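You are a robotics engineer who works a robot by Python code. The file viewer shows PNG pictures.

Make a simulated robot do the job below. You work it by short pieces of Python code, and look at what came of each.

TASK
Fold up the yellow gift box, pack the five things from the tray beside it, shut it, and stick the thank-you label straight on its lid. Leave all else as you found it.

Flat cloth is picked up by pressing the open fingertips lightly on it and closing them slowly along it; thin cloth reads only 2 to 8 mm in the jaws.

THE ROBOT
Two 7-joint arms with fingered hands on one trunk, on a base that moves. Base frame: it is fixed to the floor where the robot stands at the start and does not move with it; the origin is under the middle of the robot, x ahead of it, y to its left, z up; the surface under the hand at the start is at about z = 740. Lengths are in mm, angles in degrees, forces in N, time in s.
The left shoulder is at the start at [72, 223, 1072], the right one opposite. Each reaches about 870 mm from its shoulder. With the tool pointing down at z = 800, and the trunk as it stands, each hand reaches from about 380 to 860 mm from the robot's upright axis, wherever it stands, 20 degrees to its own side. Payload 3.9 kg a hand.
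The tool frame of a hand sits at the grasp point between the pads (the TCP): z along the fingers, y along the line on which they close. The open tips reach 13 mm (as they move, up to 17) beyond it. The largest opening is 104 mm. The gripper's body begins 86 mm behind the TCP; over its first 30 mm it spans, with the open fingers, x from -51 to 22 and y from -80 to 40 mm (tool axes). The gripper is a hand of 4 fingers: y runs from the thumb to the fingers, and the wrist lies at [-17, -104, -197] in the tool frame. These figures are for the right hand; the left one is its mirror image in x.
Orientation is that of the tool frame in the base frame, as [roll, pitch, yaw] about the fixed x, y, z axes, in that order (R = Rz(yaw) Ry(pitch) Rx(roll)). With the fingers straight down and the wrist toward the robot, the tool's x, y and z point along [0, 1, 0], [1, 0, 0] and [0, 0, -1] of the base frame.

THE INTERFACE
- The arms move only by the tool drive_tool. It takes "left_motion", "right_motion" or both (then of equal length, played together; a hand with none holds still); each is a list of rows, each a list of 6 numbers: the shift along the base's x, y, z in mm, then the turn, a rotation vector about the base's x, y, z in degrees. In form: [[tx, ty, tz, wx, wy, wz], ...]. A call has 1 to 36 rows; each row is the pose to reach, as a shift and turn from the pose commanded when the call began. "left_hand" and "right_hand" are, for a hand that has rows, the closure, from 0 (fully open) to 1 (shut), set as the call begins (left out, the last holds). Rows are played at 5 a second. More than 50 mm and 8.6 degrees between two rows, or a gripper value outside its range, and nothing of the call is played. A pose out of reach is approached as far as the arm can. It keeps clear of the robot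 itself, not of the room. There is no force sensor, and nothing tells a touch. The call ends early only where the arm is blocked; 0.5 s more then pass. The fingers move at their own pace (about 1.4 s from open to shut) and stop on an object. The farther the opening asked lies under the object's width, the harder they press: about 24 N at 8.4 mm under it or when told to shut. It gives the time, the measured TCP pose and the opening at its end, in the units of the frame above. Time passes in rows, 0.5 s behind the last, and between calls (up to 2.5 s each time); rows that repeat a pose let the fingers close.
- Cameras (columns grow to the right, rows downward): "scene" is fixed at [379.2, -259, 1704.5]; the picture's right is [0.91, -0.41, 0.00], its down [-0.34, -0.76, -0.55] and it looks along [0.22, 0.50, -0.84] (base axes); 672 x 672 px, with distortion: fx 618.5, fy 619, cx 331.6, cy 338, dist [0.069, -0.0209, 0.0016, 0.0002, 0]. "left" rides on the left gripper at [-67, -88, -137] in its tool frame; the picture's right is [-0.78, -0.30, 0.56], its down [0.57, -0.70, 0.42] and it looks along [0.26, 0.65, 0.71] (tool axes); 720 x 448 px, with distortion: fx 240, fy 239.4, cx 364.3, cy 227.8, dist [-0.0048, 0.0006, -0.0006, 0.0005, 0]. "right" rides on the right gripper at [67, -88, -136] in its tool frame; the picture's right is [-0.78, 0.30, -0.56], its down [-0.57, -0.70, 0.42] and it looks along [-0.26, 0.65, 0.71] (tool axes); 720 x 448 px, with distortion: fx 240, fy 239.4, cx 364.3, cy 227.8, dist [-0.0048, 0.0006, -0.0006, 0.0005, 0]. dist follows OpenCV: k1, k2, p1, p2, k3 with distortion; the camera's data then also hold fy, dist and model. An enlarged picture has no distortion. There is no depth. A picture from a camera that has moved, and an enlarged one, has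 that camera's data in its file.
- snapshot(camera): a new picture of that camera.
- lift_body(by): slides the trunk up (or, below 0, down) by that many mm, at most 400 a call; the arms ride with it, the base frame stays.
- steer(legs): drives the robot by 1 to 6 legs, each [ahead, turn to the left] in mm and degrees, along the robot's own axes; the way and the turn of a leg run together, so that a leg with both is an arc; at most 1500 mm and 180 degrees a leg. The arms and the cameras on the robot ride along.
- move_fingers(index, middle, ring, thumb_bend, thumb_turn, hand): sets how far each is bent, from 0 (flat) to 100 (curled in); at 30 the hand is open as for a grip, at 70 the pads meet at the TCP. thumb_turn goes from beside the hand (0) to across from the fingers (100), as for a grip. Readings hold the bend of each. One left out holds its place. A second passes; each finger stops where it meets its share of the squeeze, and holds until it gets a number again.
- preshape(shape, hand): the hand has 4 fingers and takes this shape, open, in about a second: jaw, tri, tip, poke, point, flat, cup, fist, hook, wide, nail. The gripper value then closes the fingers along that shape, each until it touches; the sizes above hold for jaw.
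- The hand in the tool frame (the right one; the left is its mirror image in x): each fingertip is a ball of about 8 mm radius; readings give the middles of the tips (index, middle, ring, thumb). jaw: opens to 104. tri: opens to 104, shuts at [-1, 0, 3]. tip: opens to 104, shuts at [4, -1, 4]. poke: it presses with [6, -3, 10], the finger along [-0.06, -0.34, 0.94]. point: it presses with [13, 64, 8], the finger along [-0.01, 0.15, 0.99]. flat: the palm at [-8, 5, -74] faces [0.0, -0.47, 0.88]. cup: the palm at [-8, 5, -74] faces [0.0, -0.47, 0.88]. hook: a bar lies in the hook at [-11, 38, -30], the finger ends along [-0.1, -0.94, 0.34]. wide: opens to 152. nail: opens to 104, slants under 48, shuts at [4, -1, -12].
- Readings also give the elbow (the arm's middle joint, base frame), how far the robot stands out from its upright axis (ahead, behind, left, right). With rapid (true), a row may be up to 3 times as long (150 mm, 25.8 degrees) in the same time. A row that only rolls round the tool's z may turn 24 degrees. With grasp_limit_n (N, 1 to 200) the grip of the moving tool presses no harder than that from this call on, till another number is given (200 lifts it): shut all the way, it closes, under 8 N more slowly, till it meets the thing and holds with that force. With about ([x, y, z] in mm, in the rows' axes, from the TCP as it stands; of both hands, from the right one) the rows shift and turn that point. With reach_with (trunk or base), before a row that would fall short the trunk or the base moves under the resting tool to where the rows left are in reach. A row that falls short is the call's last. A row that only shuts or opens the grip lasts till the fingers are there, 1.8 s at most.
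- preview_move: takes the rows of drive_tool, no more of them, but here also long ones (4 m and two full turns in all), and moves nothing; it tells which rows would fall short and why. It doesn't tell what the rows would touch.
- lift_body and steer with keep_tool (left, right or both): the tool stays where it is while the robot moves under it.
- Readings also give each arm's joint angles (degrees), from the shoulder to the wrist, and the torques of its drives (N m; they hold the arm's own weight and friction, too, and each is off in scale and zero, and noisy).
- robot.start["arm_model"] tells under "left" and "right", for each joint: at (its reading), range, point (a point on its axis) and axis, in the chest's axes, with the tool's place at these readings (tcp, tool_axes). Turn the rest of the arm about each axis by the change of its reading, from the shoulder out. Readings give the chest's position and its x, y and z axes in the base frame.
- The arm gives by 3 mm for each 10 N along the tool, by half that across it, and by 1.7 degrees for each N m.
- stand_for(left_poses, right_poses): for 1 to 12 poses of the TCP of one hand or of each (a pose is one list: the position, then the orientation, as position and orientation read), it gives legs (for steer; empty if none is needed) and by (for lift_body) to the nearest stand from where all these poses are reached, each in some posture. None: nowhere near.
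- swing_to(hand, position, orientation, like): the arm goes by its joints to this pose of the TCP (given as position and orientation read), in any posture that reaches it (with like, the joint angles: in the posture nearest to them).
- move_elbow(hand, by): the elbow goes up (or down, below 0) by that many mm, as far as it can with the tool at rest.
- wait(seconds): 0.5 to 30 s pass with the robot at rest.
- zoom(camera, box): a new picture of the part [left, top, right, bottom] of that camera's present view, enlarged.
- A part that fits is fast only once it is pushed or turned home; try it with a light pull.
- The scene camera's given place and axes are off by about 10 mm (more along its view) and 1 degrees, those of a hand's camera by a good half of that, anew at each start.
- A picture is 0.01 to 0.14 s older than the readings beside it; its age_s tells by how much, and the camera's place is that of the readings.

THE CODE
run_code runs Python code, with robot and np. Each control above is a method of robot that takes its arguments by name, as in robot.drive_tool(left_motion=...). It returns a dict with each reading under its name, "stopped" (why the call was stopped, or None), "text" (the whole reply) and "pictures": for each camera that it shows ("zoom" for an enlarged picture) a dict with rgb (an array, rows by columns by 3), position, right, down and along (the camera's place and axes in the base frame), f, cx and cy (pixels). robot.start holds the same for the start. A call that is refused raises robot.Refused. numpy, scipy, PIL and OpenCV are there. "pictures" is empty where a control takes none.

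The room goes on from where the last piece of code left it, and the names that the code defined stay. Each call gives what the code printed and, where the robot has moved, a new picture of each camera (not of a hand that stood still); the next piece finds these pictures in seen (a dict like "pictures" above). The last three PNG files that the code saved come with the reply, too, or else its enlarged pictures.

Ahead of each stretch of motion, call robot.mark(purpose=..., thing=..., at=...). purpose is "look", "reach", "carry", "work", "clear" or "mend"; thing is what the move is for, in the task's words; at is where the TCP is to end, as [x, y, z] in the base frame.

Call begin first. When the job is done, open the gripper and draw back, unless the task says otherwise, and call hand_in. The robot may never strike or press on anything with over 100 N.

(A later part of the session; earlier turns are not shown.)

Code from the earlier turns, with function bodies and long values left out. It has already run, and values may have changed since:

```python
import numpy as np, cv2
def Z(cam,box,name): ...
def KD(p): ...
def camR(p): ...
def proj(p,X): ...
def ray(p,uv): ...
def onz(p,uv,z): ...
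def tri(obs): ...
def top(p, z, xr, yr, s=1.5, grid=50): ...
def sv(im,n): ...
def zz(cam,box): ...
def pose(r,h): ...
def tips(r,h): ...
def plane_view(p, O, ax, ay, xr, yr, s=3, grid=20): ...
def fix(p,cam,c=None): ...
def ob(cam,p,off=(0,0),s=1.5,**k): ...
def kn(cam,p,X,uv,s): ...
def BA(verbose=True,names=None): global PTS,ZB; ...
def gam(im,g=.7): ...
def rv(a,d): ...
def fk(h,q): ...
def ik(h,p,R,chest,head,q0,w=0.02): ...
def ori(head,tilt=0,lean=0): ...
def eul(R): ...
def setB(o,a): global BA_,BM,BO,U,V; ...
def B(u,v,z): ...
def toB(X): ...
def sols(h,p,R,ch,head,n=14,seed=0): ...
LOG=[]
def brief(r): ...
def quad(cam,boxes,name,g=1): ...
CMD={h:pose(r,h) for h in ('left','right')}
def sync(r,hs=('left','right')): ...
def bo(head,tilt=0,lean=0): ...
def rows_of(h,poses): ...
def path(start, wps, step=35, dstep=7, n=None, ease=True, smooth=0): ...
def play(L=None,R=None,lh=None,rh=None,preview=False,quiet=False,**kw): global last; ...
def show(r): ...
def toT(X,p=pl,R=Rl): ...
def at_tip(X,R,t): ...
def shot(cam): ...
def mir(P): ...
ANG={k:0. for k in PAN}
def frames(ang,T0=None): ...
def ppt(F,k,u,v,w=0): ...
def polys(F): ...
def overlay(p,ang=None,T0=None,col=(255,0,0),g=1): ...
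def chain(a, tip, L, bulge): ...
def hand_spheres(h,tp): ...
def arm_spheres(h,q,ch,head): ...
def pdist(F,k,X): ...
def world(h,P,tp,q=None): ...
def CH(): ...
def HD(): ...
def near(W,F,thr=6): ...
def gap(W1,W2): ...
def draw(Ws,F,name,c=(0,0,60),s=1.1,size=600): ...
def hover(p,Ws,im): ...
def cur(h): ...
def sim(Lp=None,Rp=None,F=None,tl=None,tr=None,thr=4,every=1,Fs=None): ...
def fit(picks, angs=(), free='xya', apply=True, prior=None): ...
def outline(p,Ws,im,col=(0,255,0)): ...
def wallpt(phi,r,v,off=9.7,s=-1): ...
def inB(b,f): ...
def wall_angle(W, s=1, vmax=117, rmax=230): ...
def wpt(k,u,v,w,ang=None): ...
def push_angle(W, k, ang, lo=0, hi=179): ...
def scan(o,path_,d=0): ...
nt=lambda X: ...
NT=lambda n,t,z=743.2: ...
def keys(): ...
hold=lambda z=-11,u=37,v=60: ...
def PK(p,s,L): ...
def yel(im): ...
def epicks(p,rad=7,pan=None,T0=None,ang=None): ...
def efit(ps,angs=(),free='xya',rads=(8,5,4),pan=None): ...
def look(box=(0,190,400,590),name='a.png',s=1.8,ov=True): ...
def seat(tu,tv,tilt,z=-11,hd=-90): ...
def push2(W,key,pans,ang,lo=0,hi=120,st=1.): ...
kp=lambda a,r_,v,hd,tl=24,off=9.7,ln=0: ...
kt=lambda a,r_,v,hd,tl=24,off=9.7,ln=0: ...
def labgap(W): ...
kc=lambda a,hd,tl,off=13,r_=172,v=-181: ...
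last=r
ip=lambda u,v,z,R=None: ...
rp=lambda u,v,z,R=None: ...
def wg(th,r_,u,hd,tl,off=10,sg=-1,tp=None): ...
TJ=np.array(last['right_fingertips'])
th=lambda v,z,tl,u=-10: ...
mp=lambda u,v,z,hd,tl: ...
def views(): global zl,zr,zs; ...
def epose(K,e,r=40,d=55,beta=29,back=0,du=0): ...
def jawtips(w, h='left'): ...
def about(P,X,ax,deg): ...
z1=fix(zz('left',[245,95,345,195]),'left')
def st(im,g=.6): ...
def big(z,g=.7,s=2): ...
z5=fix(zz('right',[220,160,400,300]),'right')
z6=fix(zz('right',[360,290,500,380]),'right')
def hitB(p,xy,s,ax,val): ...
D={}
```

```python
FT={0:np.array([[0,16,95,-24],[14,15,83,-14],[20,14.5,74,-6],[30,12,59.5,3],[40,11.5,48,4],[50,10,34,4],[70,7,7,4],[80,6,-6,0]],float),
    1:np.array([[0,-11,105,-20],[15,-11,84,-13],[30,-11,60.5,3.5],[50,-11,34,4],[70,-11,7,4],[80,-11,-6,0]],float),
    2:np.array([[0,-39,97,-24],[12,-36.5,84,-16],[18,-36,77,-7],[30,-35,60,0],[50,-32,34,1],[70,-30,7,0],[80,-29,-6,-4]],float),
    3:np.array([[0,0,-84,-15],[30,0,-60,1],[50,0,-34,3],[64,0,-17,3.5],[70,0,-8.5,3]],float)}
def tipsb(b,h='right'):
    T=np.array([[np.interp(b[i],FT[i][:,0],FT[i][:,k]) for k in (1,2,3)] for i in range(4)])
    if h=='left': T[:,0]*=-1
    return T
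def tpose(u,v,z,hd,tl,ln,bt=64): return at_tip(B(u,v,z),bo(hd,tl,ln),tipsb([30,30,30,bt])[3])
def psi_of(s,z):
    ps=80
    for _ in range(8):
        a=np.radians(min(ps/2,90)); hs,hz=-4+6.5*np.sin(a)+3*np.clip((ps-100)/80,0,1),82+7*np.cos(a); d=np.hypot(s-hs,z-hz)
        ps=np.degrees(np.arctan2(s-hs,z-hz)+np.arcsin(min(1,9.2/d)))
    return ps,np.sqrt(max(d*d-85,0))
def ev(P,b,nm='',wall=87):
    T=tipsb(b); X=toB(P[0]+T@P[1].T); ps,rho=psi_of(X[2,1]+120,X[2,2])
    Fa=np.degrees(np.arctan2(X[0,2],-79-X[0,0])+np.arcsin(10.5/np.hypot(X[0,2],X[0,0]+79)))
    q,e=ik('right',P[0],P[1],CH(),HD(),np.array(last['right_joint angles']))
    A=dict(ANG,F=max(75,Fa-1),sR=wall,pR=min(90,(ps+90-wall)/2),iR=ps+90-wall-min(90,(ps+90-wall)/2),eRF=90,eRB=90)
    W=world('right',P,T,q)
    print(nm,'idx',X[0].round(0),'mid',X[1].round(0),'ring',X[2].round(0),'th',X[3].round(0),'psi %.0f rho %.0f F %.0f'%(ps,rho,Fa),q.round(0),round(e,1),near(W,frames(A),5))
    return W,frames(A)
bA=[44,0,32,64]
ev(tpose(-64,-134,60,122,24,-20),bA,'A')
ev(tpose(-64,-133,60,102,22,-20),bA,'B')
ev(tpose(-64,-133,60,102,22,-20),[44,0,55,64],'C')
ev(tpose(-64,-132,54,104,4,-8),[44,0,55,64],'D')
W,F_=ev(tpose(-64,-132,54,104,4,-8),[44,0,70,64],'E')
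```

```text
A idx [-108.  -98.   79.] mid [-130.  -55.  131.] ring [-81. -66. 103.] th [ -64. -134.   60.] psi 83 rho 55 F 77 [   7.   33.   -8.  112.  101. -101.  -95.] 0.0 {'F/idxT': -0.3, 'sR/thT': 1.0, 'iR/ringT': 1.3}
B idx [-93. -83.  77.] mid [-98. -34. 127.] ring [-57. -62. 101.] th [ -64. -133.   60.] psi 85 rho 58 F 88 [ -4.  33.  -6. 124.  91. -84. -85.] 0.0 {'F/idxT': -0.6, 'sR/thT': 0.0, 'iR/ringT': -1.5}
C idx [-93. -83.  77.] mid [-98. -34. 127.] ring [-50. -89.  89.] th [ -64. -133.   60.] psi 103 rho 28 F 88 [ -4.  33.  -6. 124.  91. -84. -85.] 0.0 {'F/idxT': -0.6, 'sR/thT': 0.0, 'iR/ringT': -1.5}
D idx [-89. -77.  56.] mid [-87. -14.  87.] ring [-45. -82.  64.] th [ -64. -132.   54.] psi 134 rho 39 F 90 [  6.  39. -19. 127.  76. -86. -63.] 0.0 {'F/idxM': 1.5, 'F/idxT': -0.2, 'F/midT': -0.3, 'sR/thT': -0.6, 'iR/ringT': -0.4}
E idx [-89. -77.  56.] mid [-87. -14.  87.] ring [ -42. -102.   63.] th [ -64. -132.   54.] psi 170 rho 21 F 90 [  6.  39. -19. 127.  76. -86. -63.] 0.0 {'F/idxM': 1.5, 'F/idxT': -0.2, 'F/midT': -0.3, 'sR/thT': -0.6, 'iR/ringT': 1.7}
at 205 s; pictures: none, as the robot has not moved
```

```python
from scipy.optimize import minimize
def feat(x):
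    bi,br,bt,tl,ln,dl,tu,tz=x; b=[bi,0,br,bt]; P=tpose(tu,-133.5,tz,90+dl,tl,ln,bt); X=toB(P[0]+tipsb(b)@P[1].T)
    ps,rho=psi_of(X[2,1]+120,X[2,2]); return X,ps,rho
def marg(x):
    X,ps,rho=feat(x)
    return np.array([-(81.5+.268*X[0,2]+9)-X[0,0],77-X[0,2],X[2,0]+73,(86-ps)*.6,X[3,0]+75,77-X[3,2],(X[3,2]-50)*.5,(rho-30)*.5])
for lmax in (25,32,40,48):
    s=minimize(lambda y:-y[-1],[30,48,64,10,-lmax,25,-64,70,0],constraints=[{'type':'ineq','fun':lambda y:marg(y[:-1])-y[-1]}],bounds=[(14,60),(25,65),(45,70),(-5,40),(-lmax,0),(0,35),(-75,-30),(50,77),(None,None)],method='SLSQP')
    x=s.x; print(lmax,x.round(1)); ev(tpose(x[6],-133.5,x[7],90+x[5],x[3],x[4],x[2]),[x[0],0,x[1],x[2]],'A',wall=86)
```

```text
25 [ 28.   25.   70.   26.  -25.   11.9 -74.1  51.8   0.9]
A idx [-112.  -77.   76.] mid [-112.  -48.  120.] ring [-72. -66. 102.] th [ -74. -134.   52.] psi 85 rho 54 F 74 [ -8.  31.  -3. 122.  94. -85. -95.] 0.0 {'F/idxT': 2.3, 'sR/thT': 0.1, 'iR/ringT': -1.6}
32 [ 30.   39.8  70.    6.3 -32.   21.5 -74.   76.    1. ]
A idx [-112.  -76.   76.] mid [-123.  -34.  112.] ring [-72. -73. 101.] th [ -74. -134.   76.] psi 84 rho 47 F 74 [-10.  39.  -8. 136.  79. -78. -91.] 0.0 {'F/idxT': 2.4, 'sR/thT': -1.6, 'pR/thT': 1.4, 'iR/ringT': -1.6}
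40 [ 30.   49.4  68.7   8.2 -40.   35.  -60.5  74.4   2.6]
A idx [-113.  -86.   74.] mid [-138.  -52.  112.] ring [-70. -86. 102.] th [ -61. -134.   74.] psi 82 rho 35 F 73 [  -5.   36.   -5.  128.   90.  -86. -110.] 0.0 {'F/idxT': 4.0, 'sR/thT': -1.5, 'pR/thT': 2.6, 'iR/ringT': -1.7}
48 [ 30.   56.2  56.5   8.8 -48.   35.  -50.8  73.1   3.9]
A idx [-114.  -74.   73.] mid [-143.  -44.  110.] ring [-69. -84. 103.] th [ -51. -133.   73.] psi 79 rho 38 F 72 [  -9.   33.   -4.  129.   91.  -83. -118.] 0.0 {'sR/thT': -1.4, 'pR/thT': 3.6, 'iR/ringT': -1.7}
at 205 s; pictures: none, as the robot has not moved
```

```python
bA=[30,0,50,66]
def PA(): return tpose(-60.5,-134.5,73,124,9.5,-40,66)
def corot(P,th_,k=0.7,th0=85):
    # thumb follows the wall's arc, the hand turns by k of the wall's angle
    T=P[0]+P[1]@tipsb(bA)[3]; T2=about((T,P[1]),B(0,-120,-1),BM[:,0],th0-th_)[0]
    R2=rv(BM[:,0],k*(th0-th_))@P[1]; return at_tip(T2,R2,tipsb(bA)[3])
for th_ in (38,46,56,66,76,85):
    P=corot(PA(),th_); X=toB(P[0]+tipsb(bA)@P[1].T); q,e=ik('right',P[0],P[1],CH(),HD(),np.array(last['right_joint angles']))
    W=world('right',P,tipsb(bA),q)
    A=dict(ANG,F=75,sR=max(46,th_),pR=35,iR=30,eRF=84,eRB=85)
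    for extra in range(0,60,2):
        A.update(pR=32+extra/2,iR=30+extra/2)
        if pdist(frames(A),'iR',W[0])[0].__sub__(W[1]).min()>-.5: break
    print(th_,X.round(0).tolist(),q.round(0),round(e,1),'phi',62+extra,near(W,frames(A),6))
ev(tpose(-60.5,-133,73,106,9.5,-40,66),bA,'B')
ev(tpose(-60.5,-133,67,107,8,-28,66),bA,'C1')
ev(tpose(-60.5,-132.5,61,108,6,-12,66),bA,'C2')
W,F_=ev(tpose(-60.5,-132,58,108,6,-8,66),[30,0,70,66],'E')
draw([W],F_,'a.png')
```

```text
38 [[-115.0, -143.0, 68.0], [-140.0, -135.0, 118.0], [-72.0, -158.0, 89.0], [-60.0, -184.0, 39.0]] [  -6.   19.   14.   98.  113. -106. -133.] 0.0 phi 102 {'iR/ringT': -0.2}
46 [[-115.0, -134.0, 72.0], [-140.0, -122.0, 121.0], [-72.0, -147.0, 95.0], [-61.0, -178.0, 47.0]] [  -7.   21.   11.  105.  110. -102. -130.] 0.0 phi 62 {'sR/thT': -1.1, 'pR/thT': 2.6, 'iR/ringM': 5.5}
56 [[-115.0, -122.0, 76.0], [-140.0, -104.0, 123.0], [-72.0, -132.0, 100.0], [-60.0, -169.0, 57.0]] [  -8.   24.    8.  112.  106.  -98. -126.] 0.0 phi 62 {'sR/thT': -1.2, 'pR/thT': 2.8, 'iR/ringM': 3.6, 'iR/ringT': 4.4}
66 [[-115.0, -109.0, 78.0], [-140.0, -86.0, 122.0], [-72.0, -117.0, 103.0], [-61.0, -158.0, 64.0]] [  -8.   27.    4.  118.  101.  -94. -121.] 0.0 phi 62 {'F/idxT': 5.7, 'sR/thT': -1.4, 'pR/thT': 2.9, 'iR/ringM': 2.1, 'iR/ringT': 2.1}
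76 [[-115.0, -96.0, 77.0], [-140.0, -67.0, 119.0], [-72.0, -100.0, 103.0], [-60.0, -146.0, 70.0]] [  -8.   31.   -0.  124.   96.  -90. -116.] 0.0 phi 62 {'F/idxT': 5.8, 'sR/thT': -1.6, 'pR/thT': 3.1, 'iR/ringM': 0.3, 'iR/ringT': -0.3}
85 [[-115.0, -84.0, 75.0], [-140.0, -51.0, 113.0], [-72.0, -85.0, 101.0], [-60.0, -134.0, 73.0]] [  -6.   35.   -5.  128.   91.  -86. -110.] 0.0 phi 90 {'eRF/thT': 3.8, 'sR/thT': -1.7, 'pR/thT': 3.4, 'iR/ringT': 0.5}
B idx [-97. -68.  75.] mid [-110.  -29.  113.] ring [-56. -83. 101.] th [ -61. -133.   73.] psi 82 rho 38 F 84 [-15.  35.  -7. 137.  78. -71. -98.] 0.0 {'F/idxM': 4.9, 'F/idxT': -0.5, 'sR/thT': -0.6, 'pR/thT': 4.4, 'iR/ringT': -1.5}
C1 idx [-97. -68.  71.] mid [-103.  -26.  107.] ring [-51. -81.  90.] th [ -61. -133.   67.] psi 99 rho 37 F 84 [ -6.  38. -11. 133.  78. -77. -85.] 0.0 {'F/idxM': 1.6, 'F/idxT': -0.5, 'sR/thT': -0.3, 'iR/ringT': -1.5}
C2 idx [-96. -67.  66.] mid [-93. -21.  98.] ring [-47. -78.  75.] th [ -61. -132.   61.] psi 118 rho 40 F 85 [  5.  39. -16. 126.  80. -87. -70.] 0.0 {'F/idxM': -2.5, 'F/idxT': -2.5, 'sR/thT': -0.5, 'iR/ringT': -1.1}
E idx [-95. -66.  64.] mid [-91. -20.  95.] ring [ -39. -103.   68.] th [ -60. -132.   58.] psi 172 rho 16 F 85 [  8.  39. -18. 124.  81. -89. -68.] 0.0 {'F/idxM': -3.4, 'F/idxT': -3.4, 'sR/thT': -0.9, 'iR/ringT': 1.9}
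at 205 s; pictures: a.png
```

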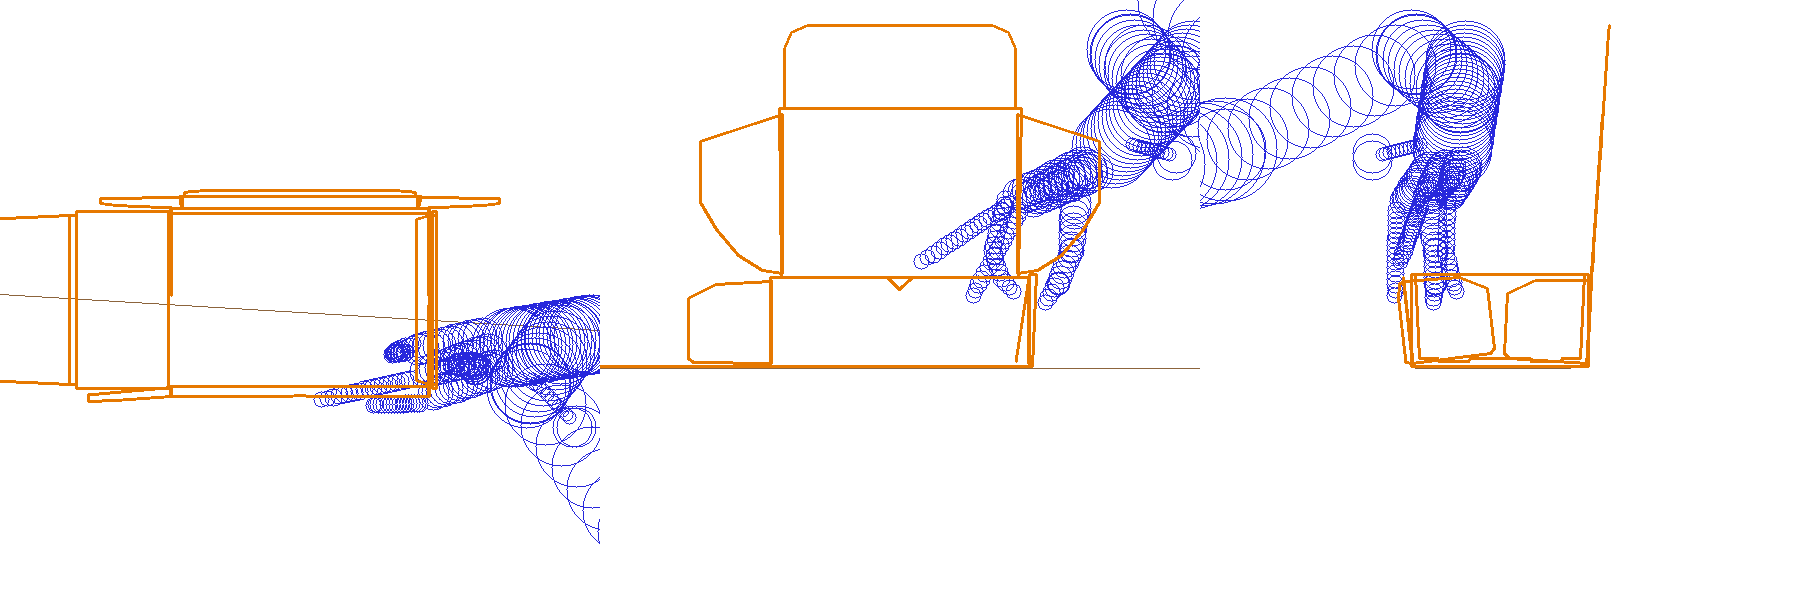

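```python
P38=corot(PA(),38); Ppk=(P38[0]+BM@np.array([0,-36,4]),P38[1])
Rb=path(CMD['right'],[th(-135.5,69,25),th(-141,71,35),th(-165,61,44),th(-212,52,48),Ppk],step=26,dstep=7.5,smooth=0.6)
print(len(Rb))
for P in Rb: print(toB(P[0]+np.array(TJ)@P[1].T).round(0).tolist())
W=sim(None,Rb[-4:],F=frames(dict(ANG,sR=46,pR=35,iR=35)),thr=8)
play(None,Rb,preview=True)
```

```text
15
[[-22.0, -62.0, 82.0], [1.0, -63.0, 82.0], [26.0, -60.0, 86.0], [-10.0, -135.0, 60.0]]
[[-22.0, -66.0, 95.0], [1.0, -67.0, 95.0], [26.0, -64.0, 100.0], [-10.0, -136.0, 66.0]]
[[-22.0, -73.0, 107.0], [1.0, -74.0, 107.0], [26.0, -71.0, 112.0], [-10.0, -139.0, 70.0]]
[[-22.0, -87.0, 113.0], [1.0, -88.0, 114.0], [26.0, -86.0, 118.0], [-10.0, -147.0, 68.0]]
[[-22.0, -111.0, 114.0], [1.0, -112.0, 114.0], [26.0, -111.0, 119.0], [-10.0, -166.0, 61.0]]
[[-22.0, -136.0, 110.0], [1.0, -137.0, 111.0], [26.0, -136.0, 116.0], [-10.0, -189.0, 56.0]]
[[-23.0, -158.0, 108.0], [-1.0, -159.0, 108.0], [24.0, -158.0, 113.0], [-11.0, -208.0, 52.0]]
[[-35.0, -164.0, 105.0], [-13.0, -165.0, 107.0], [11.0, -164.0, 115.0], [-17.0, -214.0, 49.0]]
[[-49.0, -166.0, 101.0], [-27.0, -167.0, 106.0], [-4.0, -166.0, 117.0], [-23.0, -215.0, 48.0]]
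[[-62.0, -169.0, 96.0], [-42.0, -169.0, 104.0], [-20.0, -169.0, 118.0], [-30.0, -216.0, 46.0]]
[[-75.0, -171.0, 91.0], [-56.0, -172.0, 102.0], [-36.0, -171.0, 118.0], [-36.0, -218.0, 44.0]]
[[-88.0, -174.0, 86.0], [-70.0, -174.0, 98.0], [-52.0, -173.0, 117.0], [-43.0, -219.0, 43.0]]
[[-100.0, -176.0, 79.0], [-84.0, -177.0, 94.0], [-69.0, -176.0, 115.0], [-50.0, -220.0, 42.0]]
[[-110.0, -178.0, 74.0], [-95.0, -178.0, 91.0], [-82.0, -178.0, 113.0], [-56.0, -221.0, 42.0]]
[[-114.0, -179.0, 71.0], [-100.0, -179.0, 89.0], [-88.0, -179.0, 111.0], [-59.0, -222.0, 41.0]]
0 gap (243.3, 'midP', 'ringT')  R {'iR/idxT': 3.2, 'iR/midT': -1.3, 'iR/ringT': 7.6}
1 gap (248.5, 'midP', 'ringT')  R {'iR/midT': 4.2}
2 gap (253.1, 'idxP', 'midT')  R {}
3 gap (255.3, 'idxP', 'ringT')  R {}
q {'left': array([ -4.2,  36.7, -27.5, 127.8,  39. , -51.6, -64.3]), 'right': array([  -4. ,   20.6,   17.7,   94.5,  114.6, -110.3, -133.1])}
every row is in reach
right fingertips at the last pose, as now bent (base frame): [[203.0, 88.0, 814.0], [212.0, 94.0, 834.0], [226.0, 96.0, 854.0], [268.0, 65.0, 785.0]]
at 205 s; pictures: scene
```

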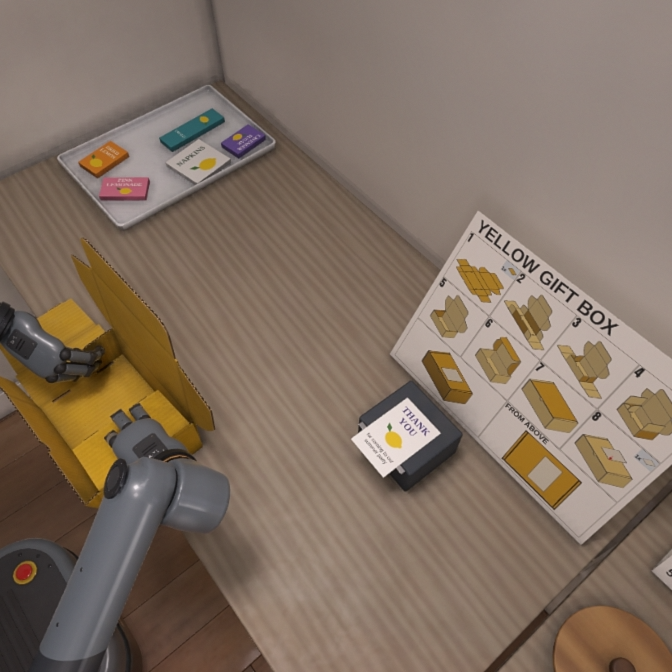

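```python
Ppk=(P38[0]+BM@np.array([0,-42,4]),P38[1])
Rb=path(CMD['right'],[th(-135.5,69,25),th(-141,71,35),th(-165,61,44),th(-232,50,48),Ppk],step=30,dstep=8,smooth=0.6)
print(len(Rb))
robot.mark(purpose="mend",thing="yellow gift box: back off the blocked right flap, go to the front right corner",at=[float(x) for x in Rb[-1][0]])
r=play(None,Rb)
r=robot.move_fingers(index=30,middle=0,ring=50,thumb_bend=66,hand='right'); last=r; LOG.append(r); show(r)
ANG.update(sR=46,pR=33,iR=35,eRF=83,eRB=85,F=75)
views()
```

```text
14
t=208.3 stopped=None base=[-190.6, 167.4, 15.5] chest=[-194.1, 169.6, 1143.2]
 left B[ 24.  113.4  40.5] w=0.1 bend=[70.0, 71.0, 71.0, 70.0, 100.0] q=[-5, 37, -27, 129, 39, -52, -64] elbow=[-229.2, 561.1, 901.9]
 right B[ -70.3 -220.4   51.4] w=62.3 bend=[30.0, 30.0, 28.0, 65.0, 100.0] q=[-6, 31, 11, 94, 123, -103, -137] elbow=[-28.4, -173.7, 895.6]
   left err [-1.7  1.6  1.7] [0.1 0.3 0.1] tips [[20.9, 107.2, 33.2], [35.4, 108.1, 44.9], [47.5, 107.7, 59.2], [25.3, 121.4, 38.7]]
   right err [ 0.7  0.3 -0. ] [-0.1 -0.1 -0.4] tips [[-113.6, -184.3, 71.2], [-99.6, -183.2, 88.4], [-87.3, -184.6, 111.2], [-57.8, -227.3, 41.3]]
t=209.6 stopped=None base=[-190.6, 167.4, 15.5] chest=[-194.1, 169.7, 1143.2]
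 left B[ 24.  113.5  40.4] w=0.1 bend=[70.0, 71.0, 71.0, 70.0, 100.0] q=[-5, 37, -27, 129, 39, -52, -64] elbow=[-229.2, 561.1, 901.9]
 right B[ -70.  -220.3   51.3] w=59.1 bend=[30.0, 7.0, 49.0, 67.0, 100.0] q=[-6, 31, 11, 94, 123, -103, -137] elbow=[-28.4, -173.7, 895.6]
   left err [-1.7  1.6  1.6] [0.1 0.3 0.1] tips [[20.9, 107.3, 33.1], [35.4, 108.2, 44.8], [47.5, 107.8, 59.1], [25.4, 121.4, 38.6]]
   right err [ 1.   0.4 -0.1] [-0.1  0.1 -0.2] tips [[-113.5, -184.5, 71.3], [-129.7, -175.2, 114.6], [-70.6, -198.8, 94.4], [-60.2, -226.6, 43.0]]
at 210 s; pictures: scene, right, a.png, b.png, c.png
```

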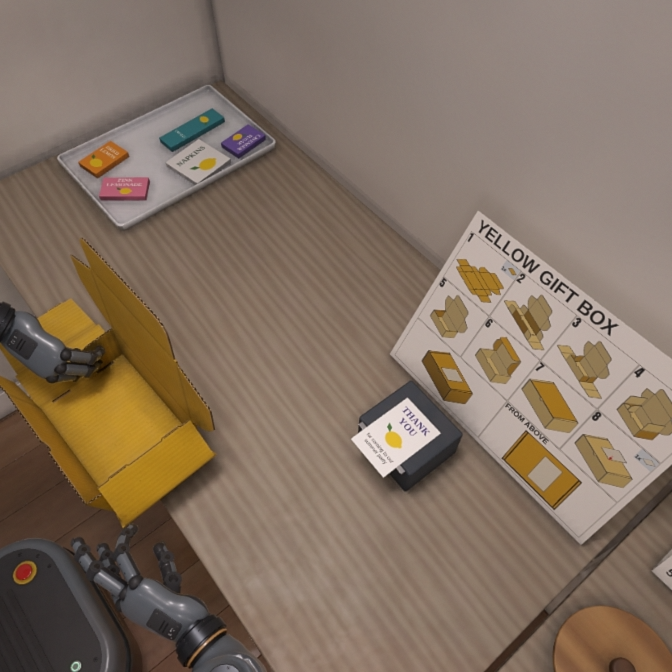

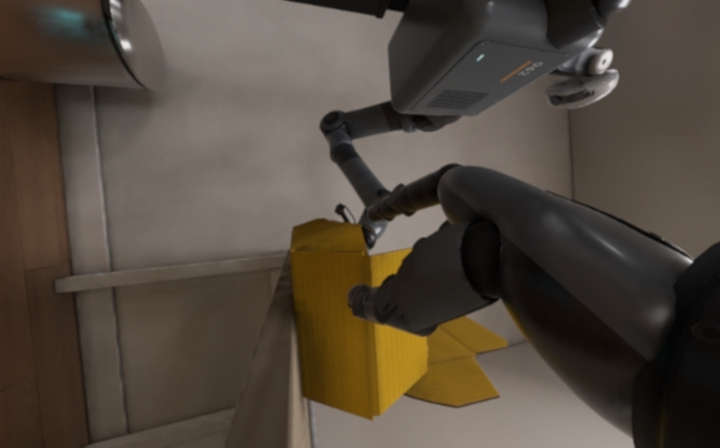

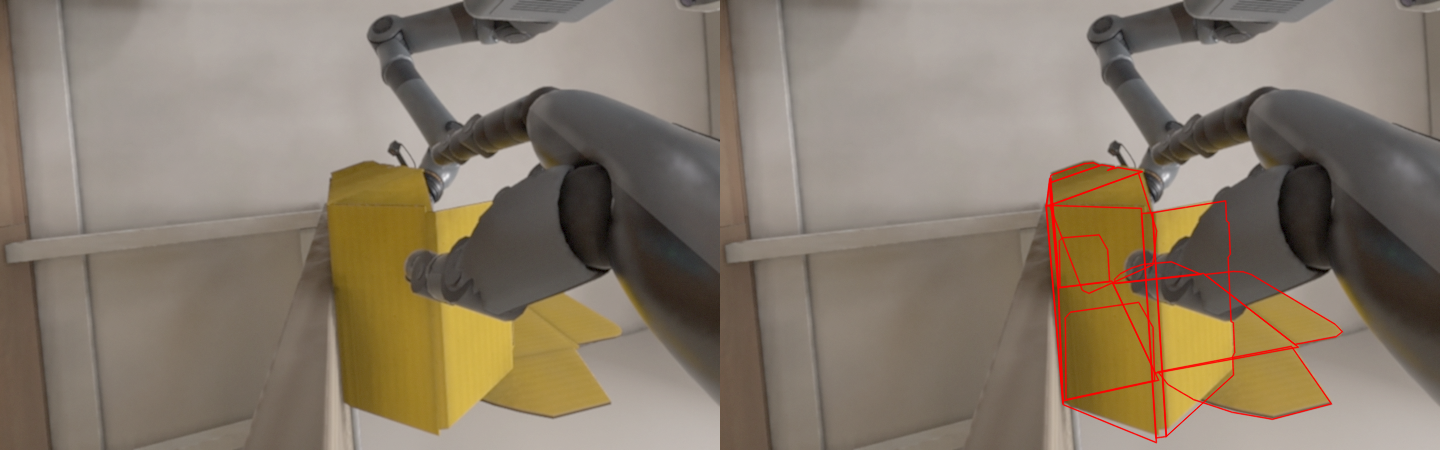

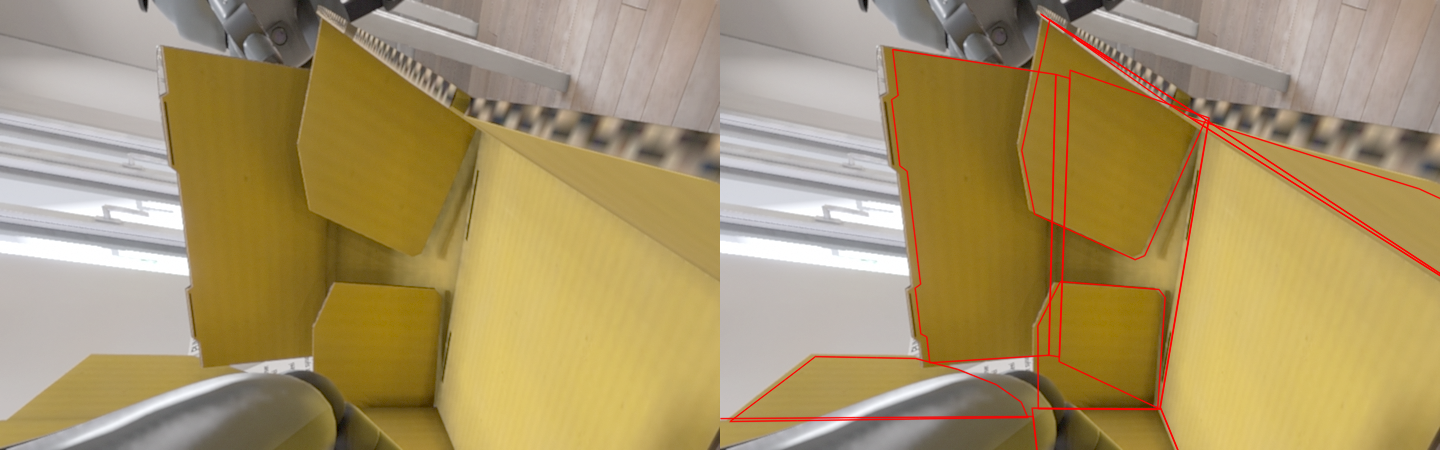

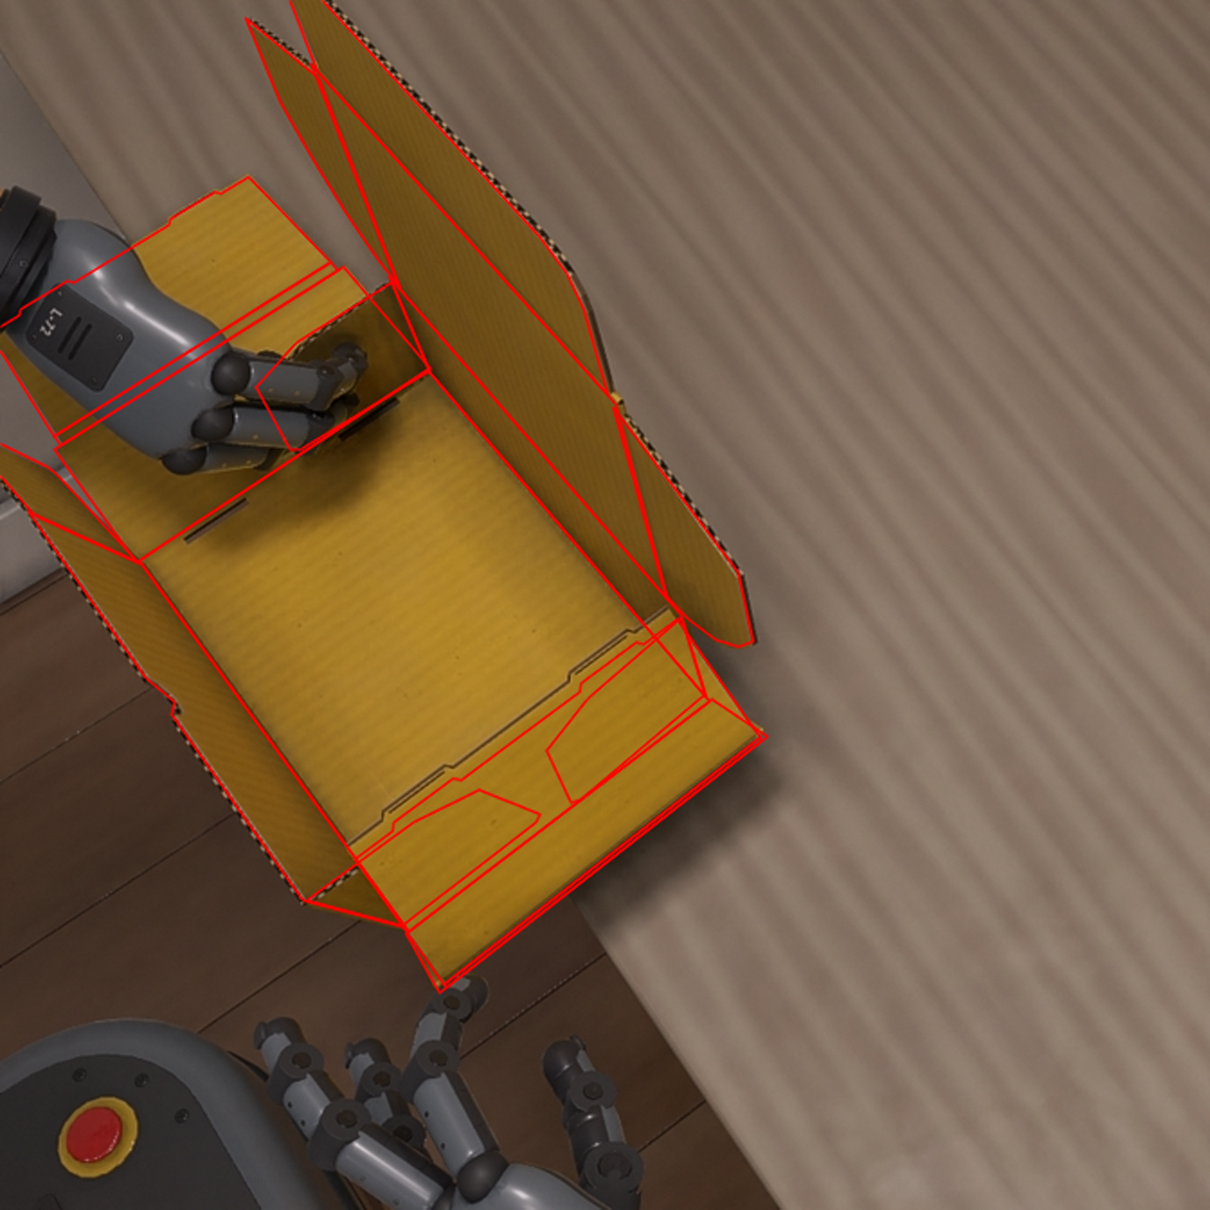

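```python
def dz(P,z=0,u=0,v=0): return (P[0]+BM@np.array([u,v,z],float),P[1])
Ra=path(CMD['right'],[dz(corot(PA(),48),-3),dz(corot(PA(),60),-2),dz(corot(PA(),73),-1),dz(PA(),0,0,-0.5)],step=18,dstep=6,smooth=0.5)
print(len(Ra))
robot.mark(purpose="work",thing="yellow gift box: raise the right side wall, index at the front wall",at=[float(x) for x in Ra[-1][0]])
r=play(None,Ra)
ANG.update(sR=85,pR=43,iR=45,eRF=88,eRB=88)
views()
```

```text
9
t=211.9 stopped=None base=[-190.6, 167.4, 15.5] chest=[-194.1, 169.6, 1143.3]
 left B[ 24.  113.4  40.4] w=0.1 bend=[70.0, 71.0, 71.0, 70.0, 100.0] q=[-5, 37, -27, 129, 39, -52, -64] elbow=[-229.2, 561.1, 901.9]
 right B[ -71.9 -125.6   77.3] w=59.4 bend=[30.0, 0.0, 49.0, 66.0, 100.0] q=[-7, 38, -6, 129, 92, -84, -110] elbow=[-26.0, -198.8, 909.6]
   left err [-1.7  1.6  1.6] [0.1 0.3 0.1] tips [[20.9, 107.2, 33.1], [35.4, 108.1, 44.8], [47.5, 107.7, 59.1], [24.9, 121.2, 38.5]]
   right err [-0.8  0.3 -0. ] [-0.3 -0.3 -0.1] tips [[-115.4, -84.7, 74.3], [-141.9, -50.1, 112.1], [-74.5, -84.6, 104.3], [-62.0, -135.3, 73.8]]
at 212 s; pictures: scene, right, a.png, b.png, c.png
```

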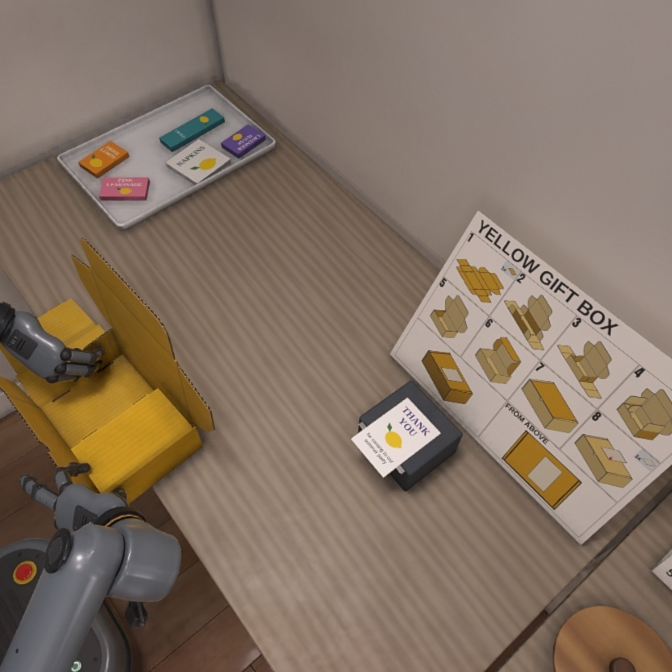

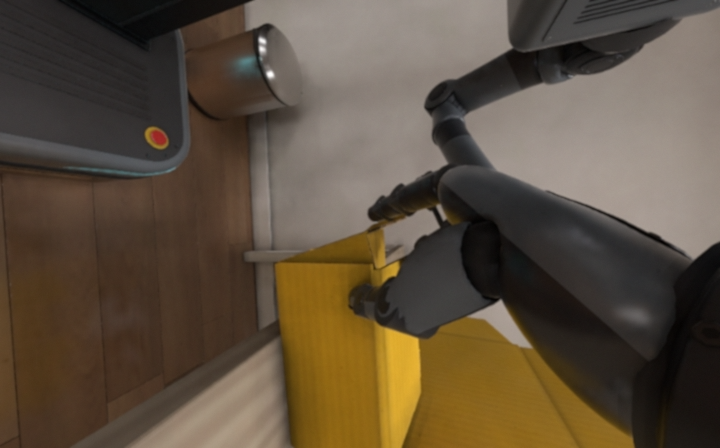

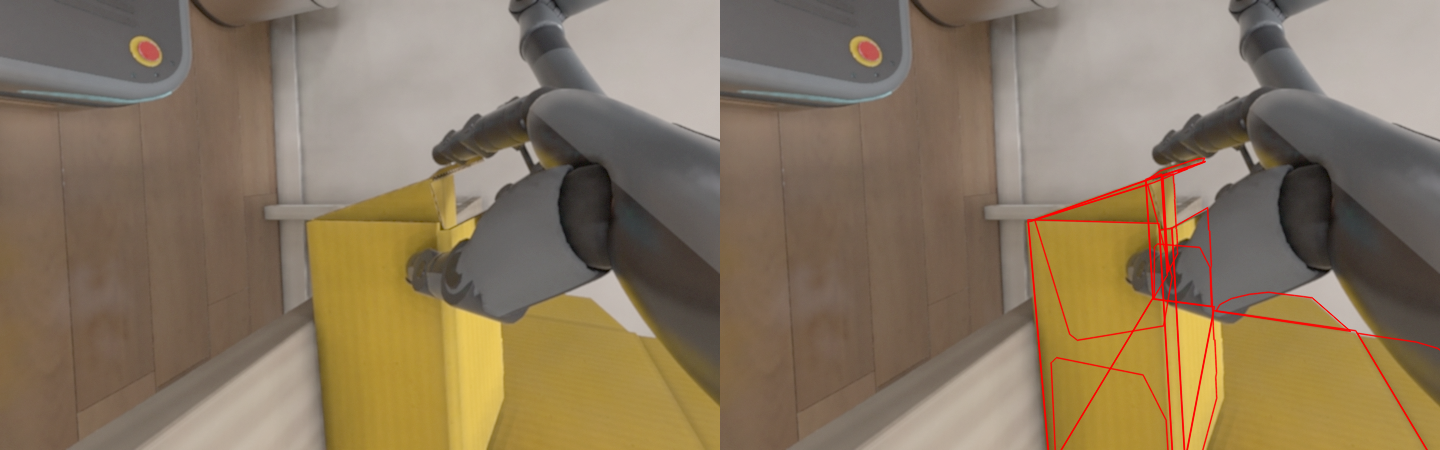

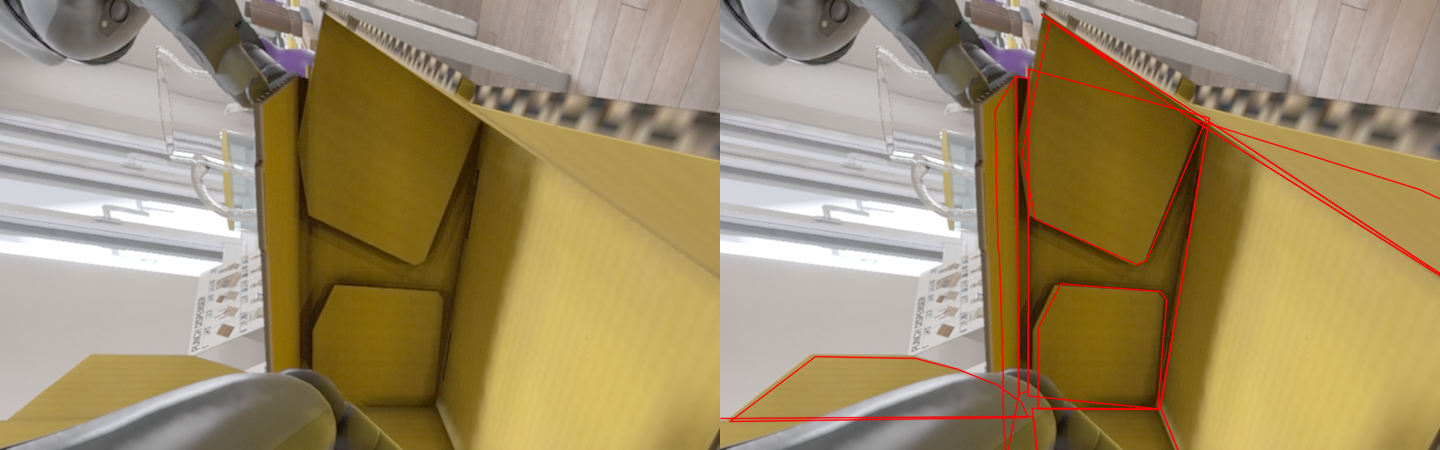

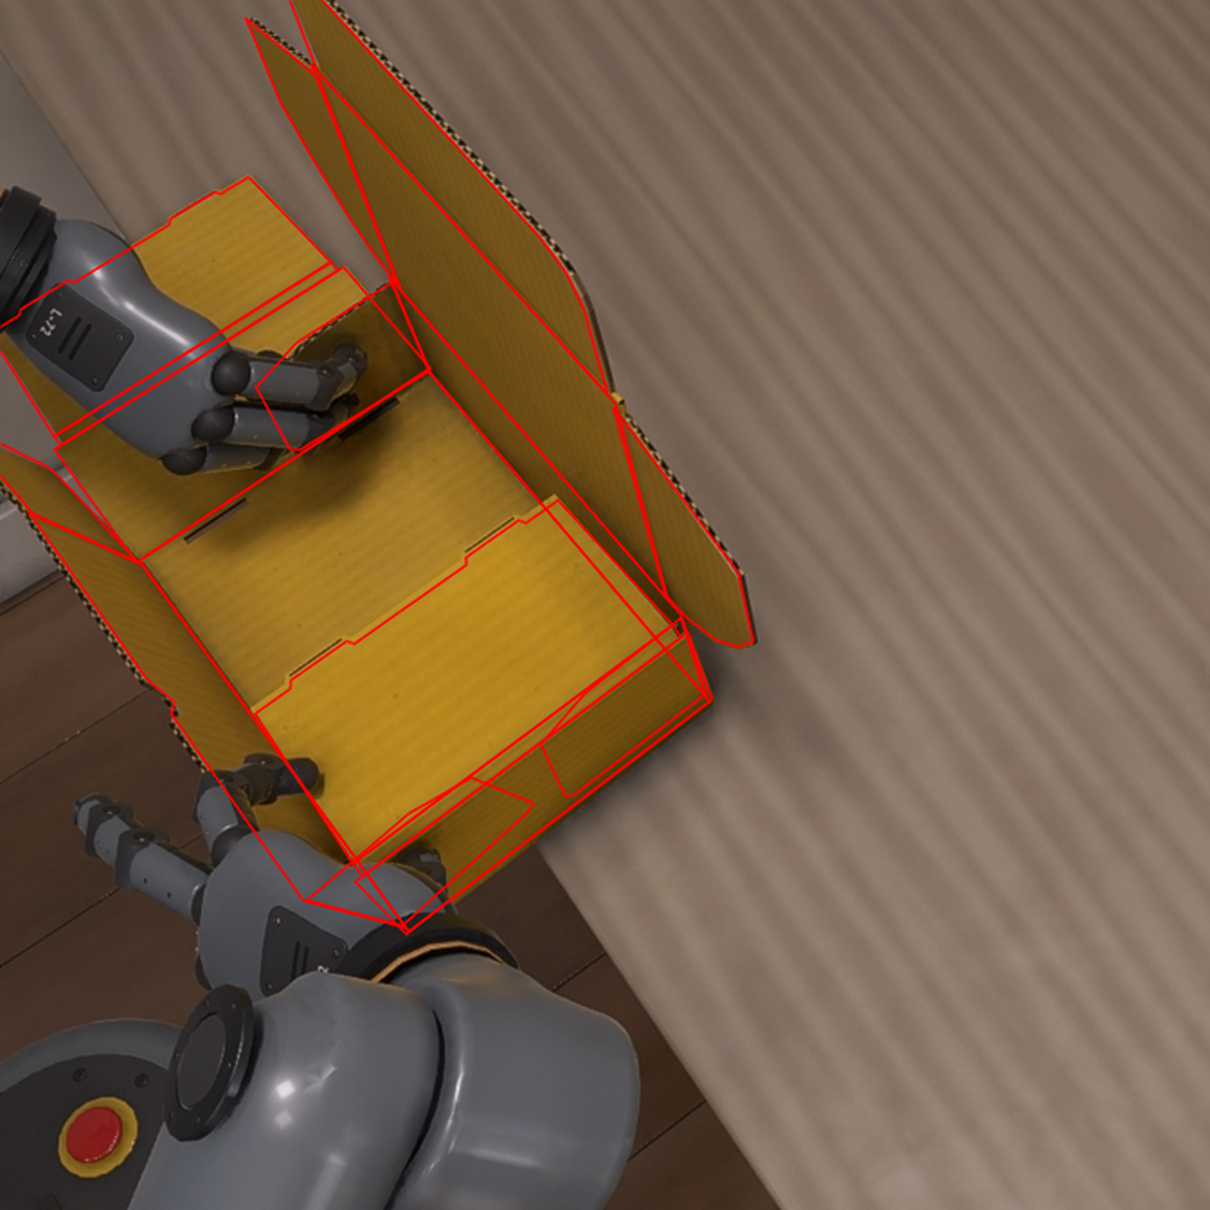

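```python
TA=np.array(last['right_fingertips']); print(TA)
def tp2(u,v,z,hd,tl,ln,T=None): return at_tip(B(u,v,z),bo(hd,tl,ln),(TA if T is None else T)[3])
def ev2(P,T=None,nm='',wall=86):
    T=TA if T is None else T; X=toB(P[0]+T@P[1].T); ps,rho=psi_of(X[2,1]+120,X[2,2])
    Fa=np.degrees(np.arctan2(X[0,2],-79-X[0,0])+np.arcsin(10.5/np.hypot(X[0,2],X[0,0]+79)))
    q,e=ik('right',P[0],P[1],CH(),HD(),np.array(last['right_joint angles']))
    A=dict(ANG,F=max(75,Fa-1),sR=wall,pR=min(90,(ps+90-wall)/2),iR=ps+90-wall-min(90,(ps+90-wall)/2),eRF=90,eRB=90)
    W=world('right',P,T,q)
    print(nm,'idx',X[0].round(0),'mid',X[1].round(0),'ring',X[2].round(0),'th',X[3].round(0),'psi %.0f rho %.0f F %.0f'%(ps,rho,Fa),q.round(0),round(e,1),near(W,frames(A),4))
PB=tp2(-59.5,-134,71.5,103.5,9,-37); ev2(PB,nm='B')
Rr=path(CMD['right'],[PB],step=12,dstep=5.5)
robot.mark(purpose="work",thing="yellow gift box: push the front wall upright",at=[float(x) for x in Rr[-1][0]])
r=play(None,Rr)
ANG.update(F=87,sR=86,pR=43,iR=43)
views()
```

```text
[[ 11.9  58.5   3.1]
 [-10.6 106.3 -20.2]
 [-33.4  36.1  -1.6]
 [  0.2 -14.1   2.2]]
B idx [-91. -68.  73.] mid [-102.  -26.  111.] ring [-52. -82. 101.] th [ -59. -134.   72.] psi 83 rho 39 F 88 [-15.  33.  -8. 137.  73. -73. -93.] 0.0 {'F/idxT': -0.5, 'sR/thT': -0.8, 'iR/ringT': -1.6}
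t=213.7 stopped=None base=[-190.6, 167.4, 15.5] chest=[-194.2, 169.7, 1143.3]
 left B[ 24.  113.7  40.4] w=0.1 bend=[70.0, 71.0, 71.0, 70.0, 100.0] q=[-5, 37, -27, 129, 39, -52, -64] elbow=[-228.7, 558.9, 903.6]
 right B[ -64.3 -121.3   75.8] w=60.1 bend=[30.0, 0.0, 52.0, 63.0, 100.0] q=[-15, 35, -8, 138, 74, -71, -92] elbow=[-71.7, -198.1, 906.1]
   left err [-1.7  1.9  1.6] [-0.   0.3  0. ] tips [[20.9, 107.5, 33.1], [34.1, 108.1, 45.4], [47.5, 108.7, 59.6], [26.2, 121.1, 38.5]]
   right err [0.8 0.1 0.7] [-0.3 -0.2 -0. ] tips [[-91.7, -65.7, 74.0], [-101.3, -25.3, 110.8], [-47.7, -86.4, 97.4], [-58.5, -134.3, 71.4]]
at 215 s; pictures: scene, right, a.png, b.png, c.png
```

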